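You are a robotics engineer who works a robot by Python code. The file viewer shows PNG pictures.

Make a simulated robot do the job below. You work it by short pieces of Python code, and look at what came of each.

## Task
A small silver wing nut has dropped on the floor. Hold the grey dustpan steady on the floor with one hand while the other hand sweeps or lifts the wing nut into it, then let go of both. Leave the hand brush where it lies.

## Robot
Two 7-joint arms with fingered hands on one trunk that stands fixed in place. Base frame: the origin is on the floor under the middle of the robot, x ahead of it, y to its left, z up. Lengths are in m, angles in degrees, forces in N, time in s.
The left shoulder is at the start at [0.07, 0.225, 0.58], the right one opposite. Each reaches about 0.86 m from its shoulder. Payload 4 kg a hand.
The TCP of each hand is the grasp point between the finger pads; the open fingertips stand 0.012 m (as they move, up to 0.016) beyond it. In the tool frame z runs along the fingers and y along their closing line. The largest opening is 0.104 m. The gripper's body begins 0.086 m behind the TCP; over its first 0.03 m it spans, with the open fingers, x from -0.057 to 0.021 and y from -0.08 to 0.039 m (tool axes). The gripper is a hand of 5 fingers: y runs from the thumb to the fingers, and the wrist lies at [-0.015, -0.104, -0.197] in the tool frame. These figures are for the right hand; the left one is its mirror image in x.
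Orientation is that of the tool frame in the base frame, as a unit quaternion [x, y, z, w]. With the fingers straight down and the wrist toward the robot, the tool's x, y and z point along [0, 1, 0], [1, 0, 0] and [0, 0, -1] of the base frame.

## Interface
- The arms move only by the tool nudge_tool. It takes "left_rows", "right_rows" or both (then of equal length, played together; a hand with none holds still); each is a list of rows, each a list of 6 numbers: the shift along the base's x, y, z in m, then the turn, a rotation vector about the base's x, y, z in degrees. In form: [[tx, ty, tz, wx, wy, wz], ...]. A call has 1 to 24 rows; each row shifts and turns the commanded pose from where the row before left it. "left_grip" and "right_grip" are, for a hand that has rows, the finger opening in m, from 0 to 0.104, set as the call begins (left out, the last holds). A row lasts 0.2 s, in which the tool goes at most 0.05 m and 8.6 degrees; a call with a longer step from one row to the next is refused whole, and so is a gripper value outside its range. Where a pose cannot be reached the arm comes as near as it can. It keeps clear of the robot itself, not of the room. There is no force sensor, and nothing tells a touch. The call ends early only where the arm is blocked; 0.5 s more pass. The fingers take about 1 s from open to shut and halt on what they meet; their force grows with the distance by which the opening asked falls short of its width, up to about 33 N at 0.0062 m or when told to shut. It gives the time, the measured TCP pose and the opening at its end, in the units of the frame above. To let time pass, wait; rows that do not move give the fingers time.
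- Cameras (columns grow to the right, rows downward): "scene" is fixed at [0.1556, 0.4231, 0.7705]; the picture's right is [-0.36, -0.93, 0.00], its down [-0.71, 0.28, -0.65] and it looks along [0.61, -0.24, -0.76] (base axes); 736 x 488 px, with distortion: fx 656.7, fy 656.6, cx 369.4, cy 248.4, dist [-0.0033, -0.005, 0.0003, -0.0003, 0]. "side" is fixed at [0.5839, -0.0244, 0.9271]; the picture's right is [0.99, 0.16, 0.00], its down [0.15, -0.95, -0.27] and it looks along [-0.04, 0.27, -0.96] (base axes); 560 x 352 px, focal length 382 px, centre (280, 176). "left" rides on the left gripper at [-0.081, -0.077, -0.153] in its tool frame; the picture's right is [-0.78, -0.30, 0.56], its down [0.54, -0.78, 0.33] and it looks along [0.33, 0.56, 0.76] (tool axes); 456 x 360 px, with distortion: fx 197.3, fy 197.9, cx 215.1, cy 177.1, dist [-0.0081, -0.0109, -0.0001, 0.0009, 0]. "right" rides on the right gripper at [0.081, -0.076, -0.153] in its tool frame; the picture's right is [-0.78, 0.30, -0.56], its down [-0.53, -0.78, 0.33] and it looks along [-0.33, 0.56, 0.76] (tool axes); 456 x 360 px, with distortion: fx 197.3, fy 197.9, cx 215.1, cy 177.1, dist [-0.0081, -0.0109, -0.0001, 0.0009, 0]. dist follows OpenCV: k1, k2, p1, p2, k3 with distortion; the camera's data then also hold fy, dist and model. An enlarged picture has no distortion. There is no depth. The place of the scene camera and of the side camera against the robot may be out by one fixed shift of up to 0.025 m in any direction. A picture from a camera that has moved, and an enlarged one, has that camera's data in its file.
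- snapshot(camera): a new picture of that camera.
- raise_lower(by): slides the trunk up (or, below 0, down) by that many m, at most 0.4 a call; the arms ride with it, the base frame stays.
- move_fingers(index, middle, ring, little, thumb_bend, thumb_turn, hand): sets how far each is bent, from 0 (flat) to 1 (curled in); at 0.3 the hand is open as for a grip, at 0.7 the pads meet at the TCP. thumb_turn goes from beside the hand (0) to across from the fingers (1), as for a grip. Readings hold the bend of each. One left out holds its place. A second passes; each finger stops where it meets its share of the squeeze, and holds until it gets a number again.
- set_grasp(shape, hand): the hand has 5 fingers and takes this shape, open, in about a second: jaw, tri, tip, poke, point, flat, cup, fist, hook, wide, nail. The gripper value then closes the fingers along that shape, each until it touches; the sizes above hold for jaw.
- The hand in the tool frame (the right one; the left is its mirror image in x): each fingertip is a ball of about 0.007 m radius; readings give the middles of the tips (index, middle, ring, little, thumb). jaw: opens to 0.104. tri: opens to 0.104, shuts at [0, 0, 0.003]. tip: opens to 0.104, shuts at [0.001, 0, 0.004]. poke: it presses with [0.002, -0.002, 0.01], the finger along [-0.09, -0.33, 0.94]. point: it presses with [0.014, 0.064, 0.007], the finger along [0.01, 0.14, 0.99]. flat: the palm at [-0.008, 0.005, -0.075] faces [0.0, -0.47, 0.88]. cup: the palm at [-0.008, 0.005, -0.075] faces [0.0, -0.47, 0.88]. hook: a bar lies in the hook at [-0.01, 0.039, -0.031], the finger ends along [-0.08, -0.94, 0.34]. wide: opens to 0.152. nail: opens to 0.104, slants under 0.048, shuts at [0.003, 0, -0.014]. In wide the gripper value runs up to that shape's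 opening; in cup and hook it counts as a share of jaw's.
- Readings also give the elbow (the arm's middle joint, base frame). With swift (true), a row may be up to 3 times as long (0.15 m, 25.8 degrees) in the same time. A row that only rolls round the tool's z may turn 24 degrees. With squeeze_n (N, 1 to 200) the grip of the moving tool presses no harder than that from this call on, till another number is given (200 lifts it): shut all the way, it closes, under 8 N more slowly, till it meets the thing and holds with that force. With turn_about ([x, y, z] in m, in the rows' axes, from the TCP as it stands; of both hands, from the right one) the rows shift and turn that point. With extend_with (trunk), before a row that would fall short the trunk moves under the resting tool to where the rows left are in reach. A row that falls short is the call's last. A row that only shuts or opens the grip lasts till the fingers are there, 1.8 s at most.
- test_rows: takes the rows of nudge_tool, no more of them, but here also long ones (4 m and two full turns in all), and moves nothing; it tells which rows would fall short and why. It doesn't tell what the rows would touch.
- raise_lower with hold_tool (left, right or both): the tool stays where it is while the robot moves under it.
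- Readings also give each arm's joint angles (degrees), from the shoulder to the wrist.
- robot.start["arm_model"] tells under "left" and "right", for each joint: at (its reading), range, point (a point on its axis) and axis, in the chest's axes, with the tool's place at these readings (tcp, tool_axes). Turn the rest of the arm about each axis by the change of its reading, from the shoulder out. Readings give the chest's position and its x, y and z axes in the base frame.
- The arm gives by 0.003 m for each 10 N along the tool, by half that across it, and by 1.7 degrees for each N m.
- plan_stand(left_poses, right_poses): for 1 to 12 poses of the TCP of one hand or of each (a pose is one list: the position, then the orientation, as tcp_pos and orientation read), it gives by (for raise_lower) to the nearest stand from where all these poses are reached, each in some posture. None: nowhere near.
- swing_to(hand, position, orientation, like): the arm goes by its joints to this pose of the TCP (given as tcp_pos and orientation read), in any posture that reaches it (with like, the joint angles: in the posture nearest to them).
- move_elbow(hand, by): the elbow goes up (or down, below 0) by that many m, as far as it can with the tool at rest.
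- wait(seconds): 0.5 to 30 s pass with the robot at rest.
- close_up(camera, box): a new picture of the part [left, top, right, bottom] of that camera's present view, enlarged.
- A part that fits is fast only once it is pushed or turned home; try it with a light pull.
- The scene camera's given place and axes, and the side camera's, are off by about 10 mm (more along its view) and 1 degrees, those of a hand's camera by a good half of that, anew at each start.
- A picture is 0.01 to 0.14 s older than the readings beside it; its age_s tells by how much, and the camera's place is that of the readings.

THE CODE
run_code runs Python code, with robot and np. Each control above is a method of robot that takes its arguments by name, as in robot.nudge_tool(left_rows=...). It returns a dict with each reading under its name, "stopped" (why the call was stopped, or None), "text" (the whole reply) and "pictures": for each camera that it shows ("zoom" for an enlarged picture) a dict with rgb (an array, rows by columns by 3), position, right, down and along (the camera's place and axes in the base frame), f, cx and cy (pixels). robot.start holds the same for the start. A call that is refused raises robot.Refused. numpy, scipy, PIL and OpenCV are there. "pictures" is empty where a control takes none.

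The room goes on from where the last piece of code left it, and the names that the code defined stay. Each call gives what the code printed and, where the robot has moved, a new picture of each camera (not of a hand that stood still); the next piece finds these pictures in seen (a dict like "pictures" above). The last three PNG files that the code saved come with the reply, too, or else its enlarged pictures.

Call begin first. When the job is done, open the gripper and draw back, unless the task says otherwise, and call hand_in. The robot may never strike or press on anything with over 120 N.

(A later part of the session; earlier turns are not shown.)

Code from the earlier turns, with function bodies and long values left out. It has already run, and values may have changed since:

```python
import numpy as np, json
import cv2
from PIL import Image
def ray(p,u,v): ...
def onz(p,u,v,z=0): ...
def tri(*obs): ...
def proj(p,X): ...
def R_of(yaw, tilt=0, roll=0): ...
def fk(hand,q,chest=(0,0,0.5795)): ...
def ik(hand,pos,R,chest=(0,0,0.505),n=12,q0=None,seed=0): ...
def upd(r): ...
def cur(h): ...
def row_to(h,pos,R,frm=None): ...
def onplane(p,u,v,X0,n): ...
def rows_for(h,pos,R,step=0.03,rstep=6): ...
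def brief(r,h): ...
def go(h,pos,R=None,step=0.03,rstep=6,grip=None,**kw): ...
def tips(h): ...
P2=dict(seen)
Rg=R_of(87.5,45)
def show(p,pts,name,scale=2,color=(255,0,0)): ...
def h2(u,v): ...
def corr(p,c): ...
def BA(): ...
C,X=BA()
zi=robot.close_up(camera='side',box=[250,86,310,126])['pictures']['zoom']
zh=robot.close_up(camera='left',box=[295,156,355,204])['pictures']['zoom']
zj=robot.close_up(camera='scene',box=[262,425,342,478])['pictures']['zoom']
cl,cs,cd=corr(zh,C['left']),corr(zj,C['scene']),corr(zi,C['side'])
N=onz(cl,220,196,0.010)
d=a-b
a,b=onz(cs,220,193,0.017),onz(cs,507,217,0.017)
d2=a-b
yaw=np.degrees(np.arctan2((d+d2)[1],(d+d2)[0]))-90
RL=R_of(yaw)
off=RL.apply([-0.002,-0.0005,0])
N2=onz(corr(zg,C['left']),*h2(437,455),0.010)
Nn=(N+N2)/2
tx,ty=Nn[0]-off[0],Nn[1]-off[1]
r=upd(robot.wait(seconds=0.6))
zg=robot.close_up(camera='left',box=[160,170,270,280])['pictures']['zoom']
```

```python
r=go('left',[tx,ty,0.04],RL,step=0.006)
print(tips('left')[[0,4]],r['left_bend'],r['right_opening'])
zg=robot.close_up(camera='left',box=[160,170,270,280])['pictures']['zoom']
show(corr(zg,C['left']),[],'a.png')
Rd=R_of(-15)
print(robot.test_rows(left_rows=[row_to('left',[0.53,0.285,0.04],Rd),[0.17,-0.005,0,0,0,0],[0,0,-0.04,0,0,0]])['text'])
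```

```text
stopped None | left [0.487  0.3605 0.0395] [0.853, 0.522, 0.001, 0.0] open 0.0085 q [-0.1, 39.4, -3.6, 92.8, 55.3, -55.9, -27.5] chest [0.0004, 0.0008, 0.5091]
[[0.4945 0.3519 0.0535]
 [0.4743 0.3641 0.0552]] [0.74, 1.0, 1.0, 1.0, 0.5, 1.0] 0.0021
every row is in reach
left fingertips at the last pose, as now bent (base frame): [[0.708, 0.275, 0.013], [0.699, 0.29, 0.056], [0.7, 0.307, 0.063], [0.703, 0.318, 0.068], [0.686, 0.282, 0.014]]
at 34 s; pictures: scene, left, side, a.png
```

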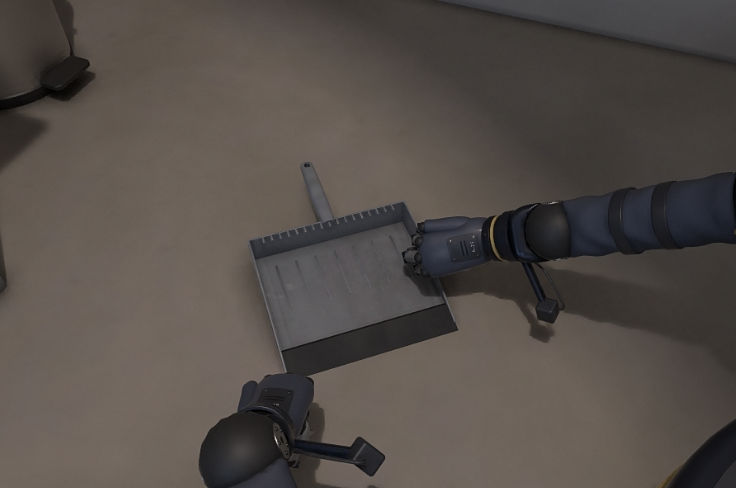

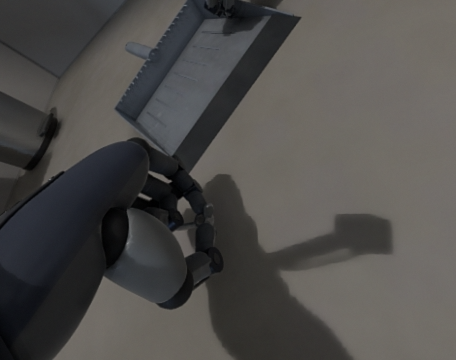

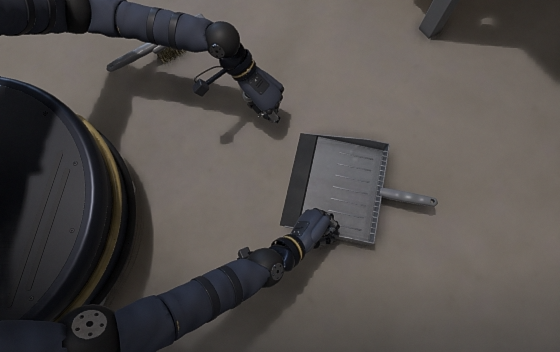

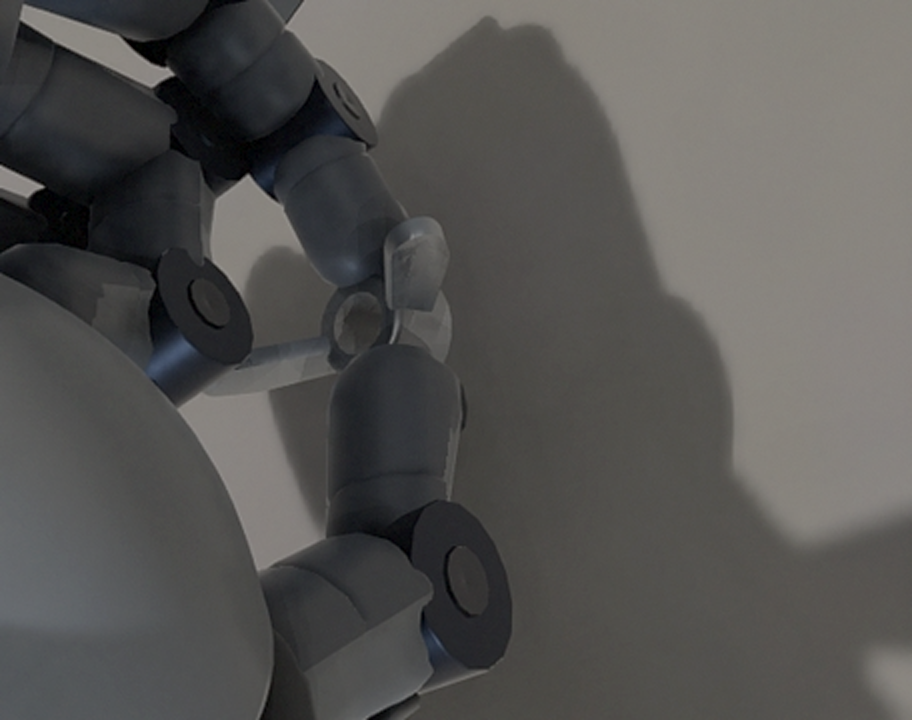

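```python
Rd=R_of(-15)
r=go('left',[0.56,0.275,0.04],Rd,step=0.015)
r=go('left',[0.695,0.266,0.03],Rd,step=0.015)
brief(r,'right')
zg=robot.close_up(camera='left',box=[160,170,270,280])['pictures']['zoom']
show(corr(zg,C['left']),[],'a.png')
```

```text
stopped None | left [0.5596 0.2754 0.0388] [0.795, 0.607, 0.001, 0.0] open 0.0083 q [12.7, 25.1, -11.6, 88.4, 30.6, -59.2, -6.2] chest [0.0004, 0.0008, 0.5091]
stopped None | left [0.6936 0.2645 0.0262] [0.795, 0.607, 0.001, 0.0] open 0.0083 q [40.1, 15.1, -16.7, 45.8, 33.8, -47.8, -19.3] chest [0.0004, 0.0008, 0.5091]
stopped None | right [0.6905 0.1    0.0247] [0.02, 0.923, 0.008, 0.383] open 0.0021 q [63.3, -11.4, -129.7, 24.3, 53.8, 7.6, -5.6] chest [0.0004, 0.0008, 0.5091]
at 39 s; pictures: scene, left, side, a.png
```

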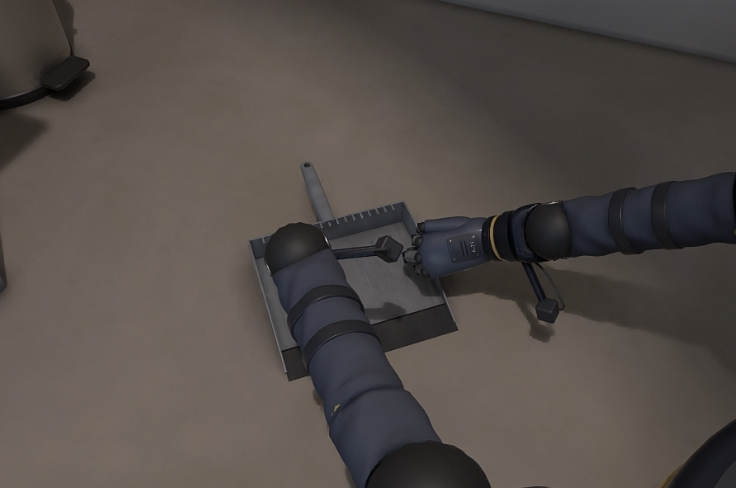

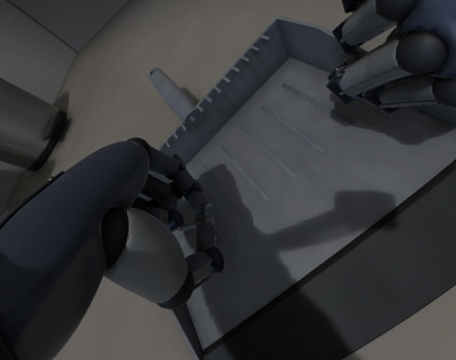

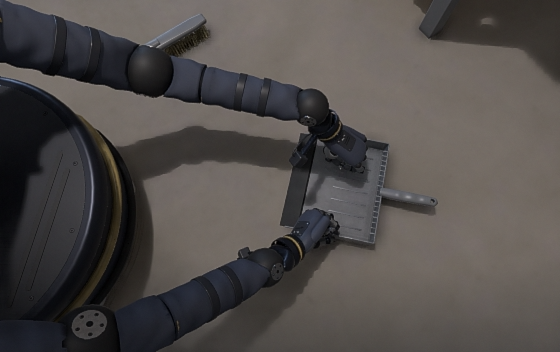

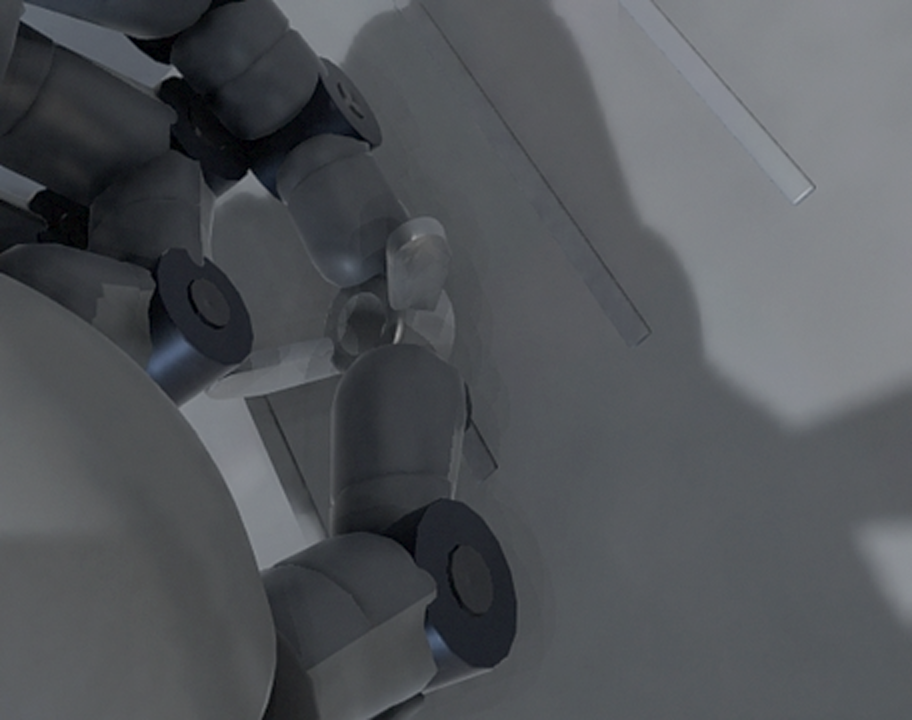

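```python
r=go('left',[0.695,0.266,0.008],Rd,step=0.005)
dz=-0.0025-r['left_tcp_pos'][2];print(dz)
r=go('left',[0.695,0.266,0.008+max(dz,-0.009)],Rd,step=0.003)
print(tips('left')[[0,4]]);brief(r,'right')
zg=robot.close_up(camera='left',box=[160,170,270,280])['pictures']['zoom']
show(corr(zg,C['left']),[],'a.png')
```

```text
stopped None | left [0.6948 0.2649 0.0064] [0.795, 0.607, 0.002, 0.001] open 0.0083 q [40.9, 14.0, -16.6, 40.5, 35.0, -44.0, -22.2] chest [0.0004, 0.0008, 0.5091]
-0.0089
stopped None | left [ 0.6951  0.2654 -0.0036] [0.795, 0.607, 0.002, 0.001] open 0.0083 q [41.5, 13.3, -16.5, 37.6, 35.8, -42.1, -23.8] chest [0.0004, 0.0008, 0.5091]
[[0.7029 0.2587 0.0105]
 [0.6823 0.2659 0.0109]]
stopped None | right [0.6905 0.1    0.0247] [0.02, 0.923, 0.008, 0.383] open 0.0021 q [63.3, -11.4, -129.7, 24.3, 53.8, 7.6, -5.6] chest [0.0004, 0.0008, 0.5091]
at 41 s; pictures: scene, left, side, a.png
```

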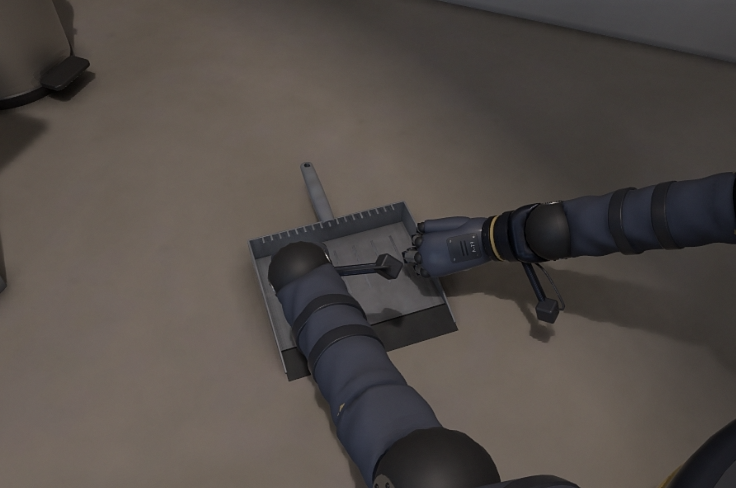

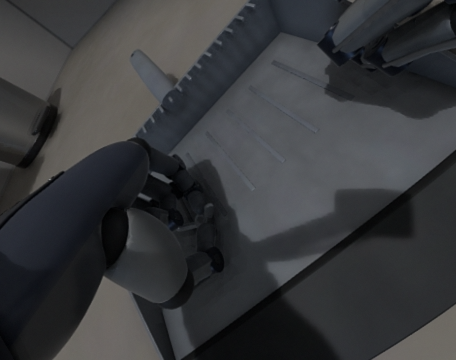

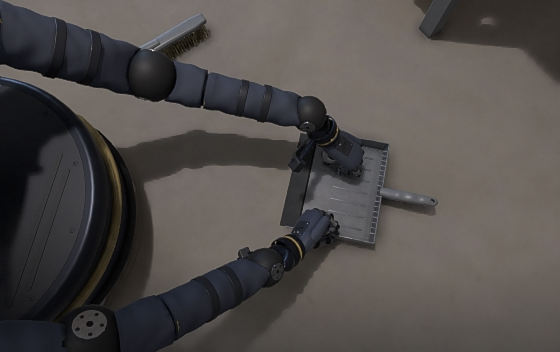

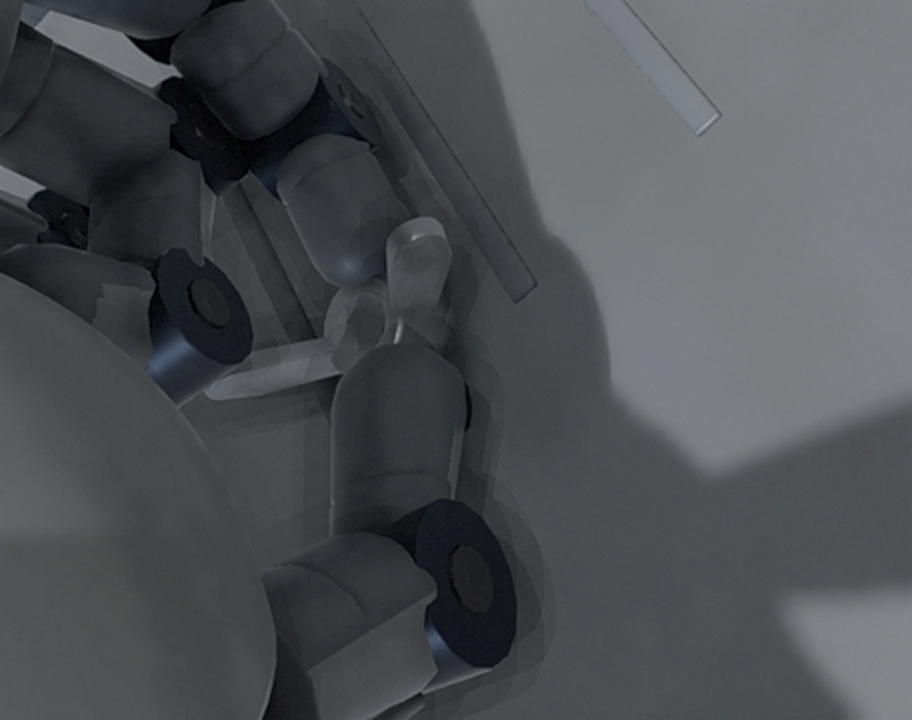

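```python
r=upd(robot.nudge_tool(left_rows=[[0]*6]*4,left_grip=0.028));brief(r,'left')
r=go('left',[0.695,0.266,0.03],Rd,step=0.006)
r=go('left',[0.67,0.28,0.11],Rd,step=0.02)
brief(r,'right')
zg=robot.close_up(camera='left',box=[170,130,310,250])['pictures']['zoom']
show(corr(zg,C['left']),[],'a.png')
```

```text
stopped None | left [ 0.6948  0.2655 -0.0037] [0.795, 0.607, 0.002, 0.001] open 0.0277 q [41.5, 13.4, -16.6, 37.7, 35.7, -42.1, -23.7] chest [0.0004, 0.0008, 0.5091]
stopped None | left [0.695  0.2666 0.029 ] [0.795, 0.607, 0.003, 0.002] open 0.0277 q [40.2, 15.1, -16.6, 46.0, 33.7, -47.9, -19.3] chest [0.0004, 0.0008, 0.5091]
stopped None | left [0.6696 0.2811 0.1083] [0.794, 0.608, 0.002, 0.001] open 0.0277 q [35.2, 21.6, -14.7, 69.0, 33.1, -63.5, -11.1] chest [0.0004, 0.0008, 0.5091]
stopped None | right [0.6905 0.1    0.0247] [0.019, 0.922, 0.008, 0.385] open 0.0021 q [63.2, -11.4, -129.7, 24.3, 53.8, 7.6, -5.6] chest [0.0004, 0.0008, 0.5091]
at 46 s; pictures: scene, left, side, a.png
```

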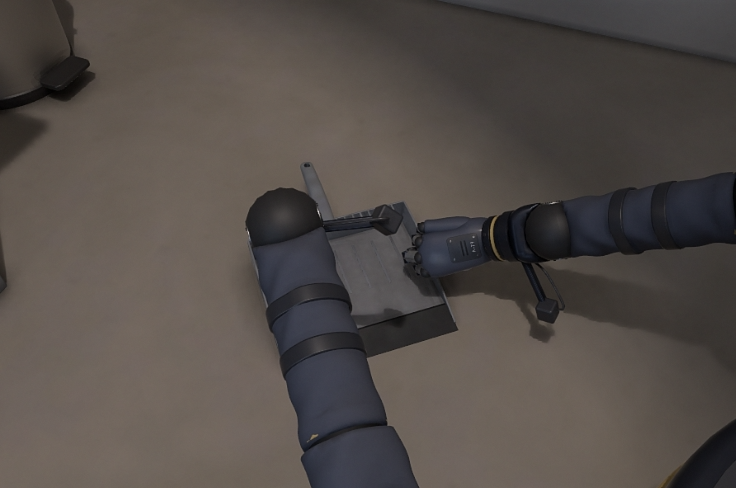

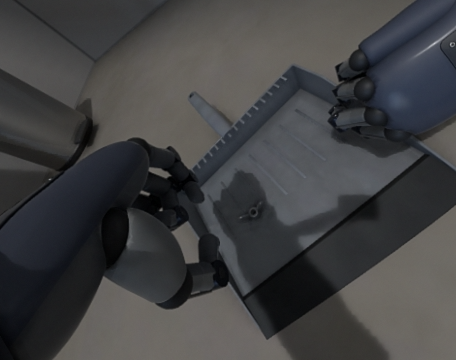

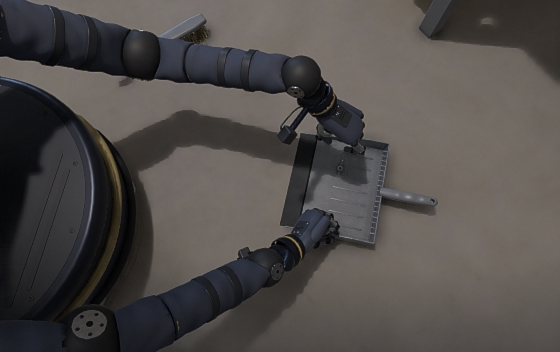

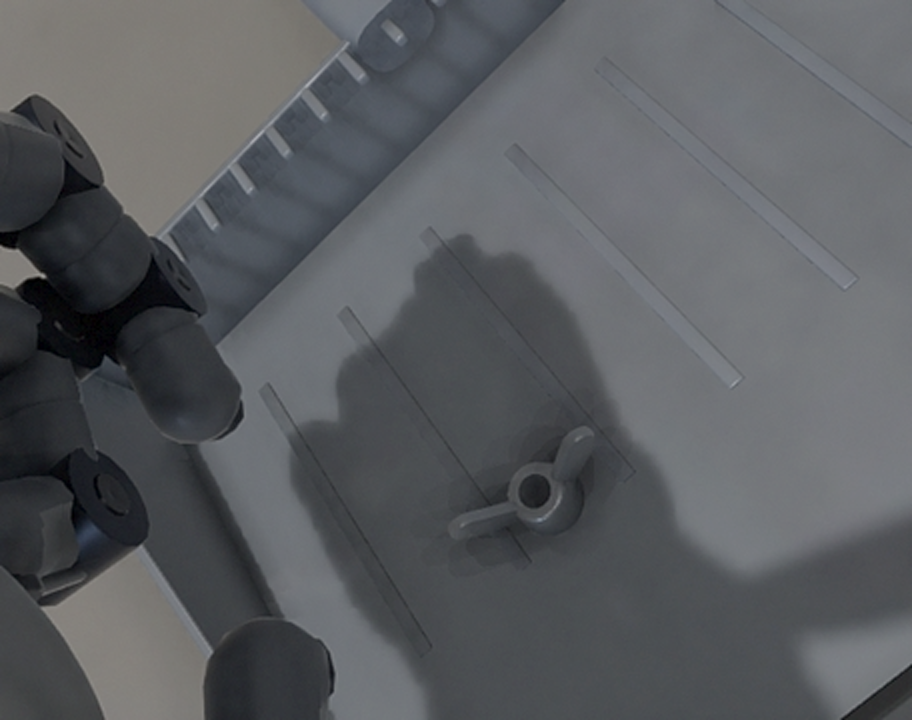

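```python
r=go('left',[0.46,0.46,0.20],R_of(-15),step=0.025)
r=upd(robot.nudge_tool(right_rows=[[0]*6]*5,right_grip=0.045));brief(r,'right')
print(tips('right')[[0,1,4]])
r=go('right',[0.688,0.0998,0.08],Rg,step=0.008)
```

```text
stopped None | left [0.4591 0.4598 0.2014] [0.795, 0.606, 0.002, 0.0] open 0.0277 q [-4.1, 47.2, 22.0, 105.9, 60.7, -77.2, -17.0] chest [0.0004, 0.0008, 0.509]
stopped None | right [0.6905 0.1001 0.0249] [0.02, 0.922, 0.008, 0.385] open 0.0445 q [63.3, -11.4, -129.5, 24.3, 53.8, 7.5, -5.7] chest [0.0004, 0.0008, 0.509]
[[0.6886 0.13   0.0174]
 [0.7004 0.1284 0.0286]
 [0.6919 0.0687 0.022 ]]
stopped None | right [0.6876 0.1011 0.0799] [0.02, 0.922, 0.008, 0.385] open 0.0445 q [67.3, -0.2, -108.8, 46.5, 36.0, -6.7, -5.5] chest [0.0006, 0.0004, 0.5103]
at 53 s; pictures: scene, right, left, side
```

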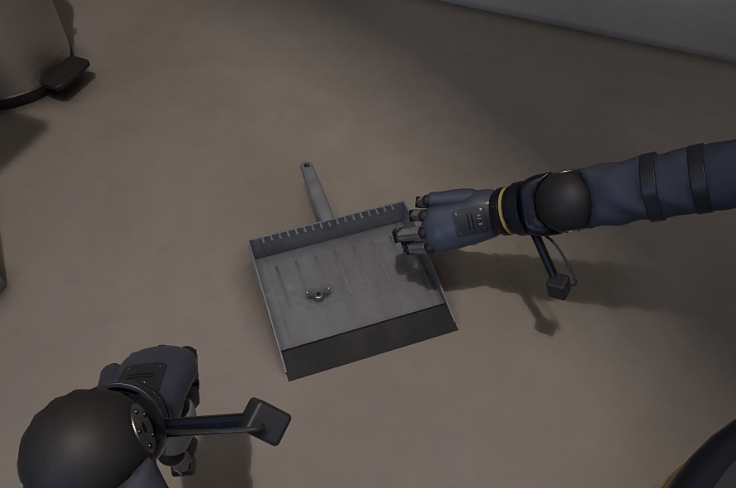

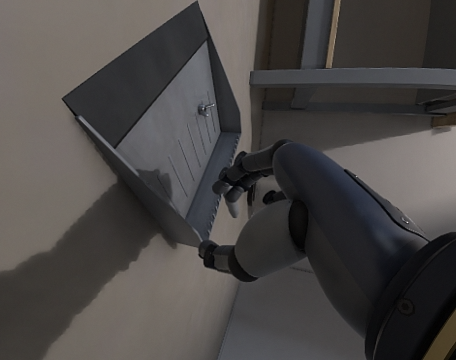

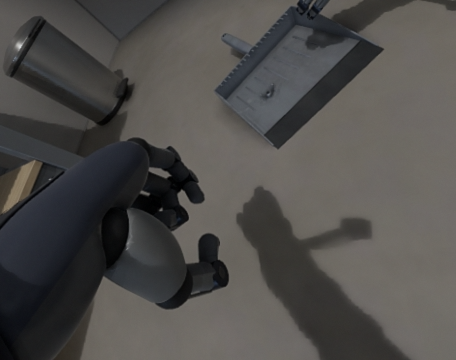

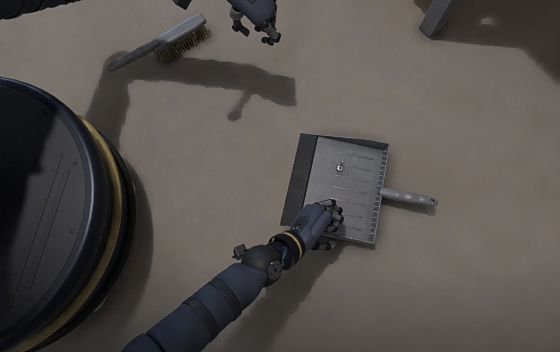

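```python
r=go('right',[0.62,0.0,0.22],Rg,step=0.025)
r=upd(robot.nudge_tool(left_rows=[[0]*6]*5,right_rows=[[0]*6]*5,left_grip=0.104,right_grip=0.104))
r=upd(robot.wait(seconds=5));brief(r,'left');brief(r,'right')
zf=robot.close_up(camera='scene',box=[230,145,480,395])['pictures']['zoom']
show(corr(zf,C['scene']),[X[k] for k in('backL','backR','lipL','lipR','hole')],'a.png',scale=1)
ps=robot.snapshot(camera='side')['pictures']['side']
Image.fromarray(cv2.resize(np.hstack([P2['side']['rgb'][0:90,90:230],ps['rgb'][0:90,90:230]]),None,fx=3.5,fy=3.5,interpolation=cv2.INTER_CUBIC)).save('b.png')
```

```text
stopped None | right [0.6199 0.0007 0.2209] [0.02, 0.922, 0.008, 0.385] open 0.0445 q [77.1, 30.6, -98.0, 96.4, 35.1, -28.5, -6.9] chest [0.0006, 0.0004, 0.51]
stopped None | left [0.4595 0.4598 0.2016] [0.794, 0.607, 0.001, -0.002] open 0.0966 q [-3.9, 47.3, 21.8, 105.8, 60.6, -77.3, -16.9] chest [0.0006, 0.0004, 0.51]
stopped None | right [0.62   0.0011 0.2207] [0.02, 0.922, 0.008, 0.385] open 0.0961 q [77.1, 30.5, -98.0, 96.4, 35.1, -28.6, -6.9] chest [0.0006, 0.0004, 0.51]
at 66 s; pictures: scene, right, left, side, a.png, b.png
```

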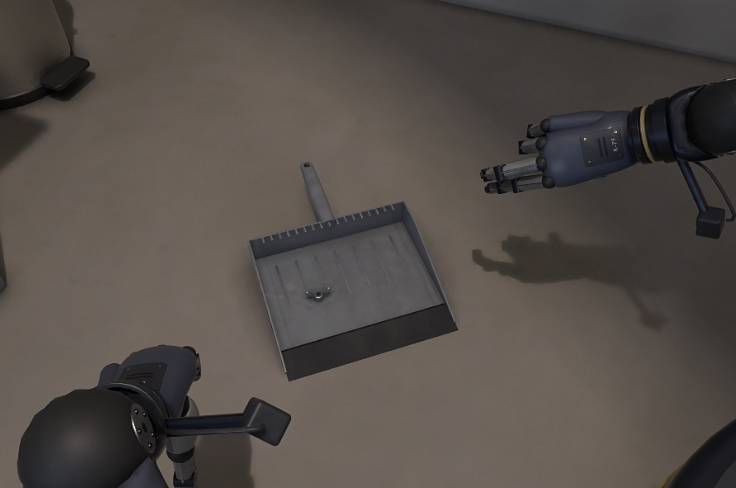

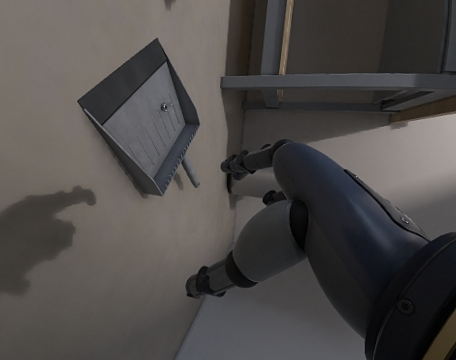

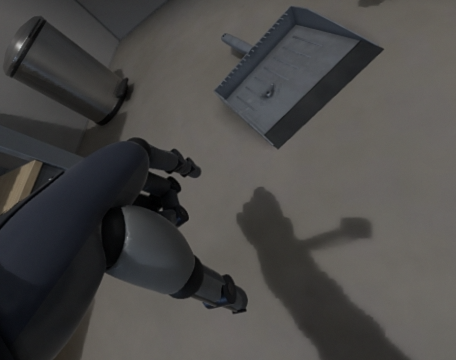

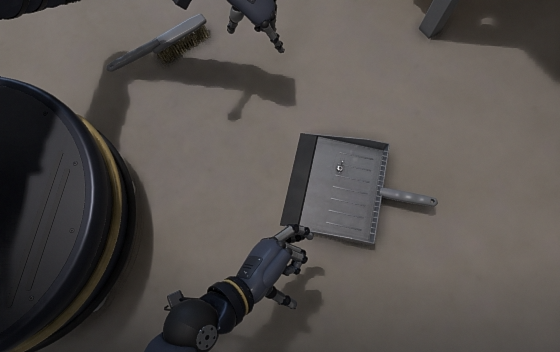

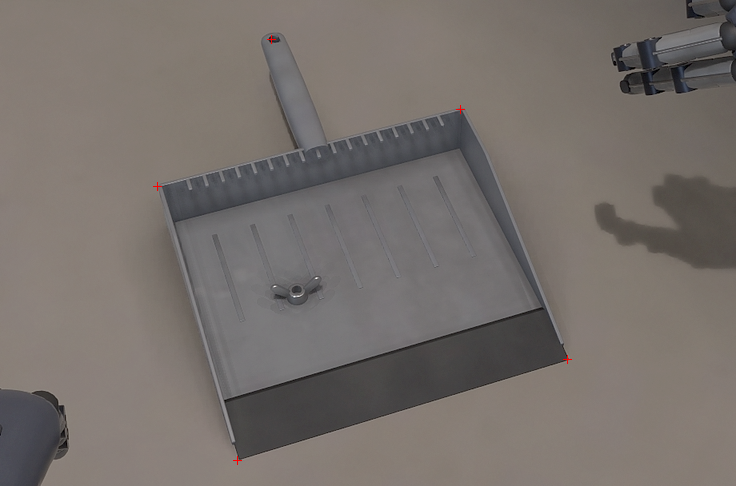

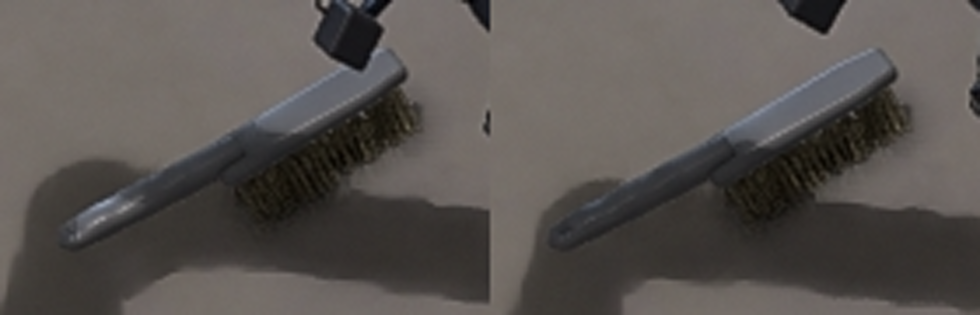

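Request:
hand_in()

```text
Handed in.
```

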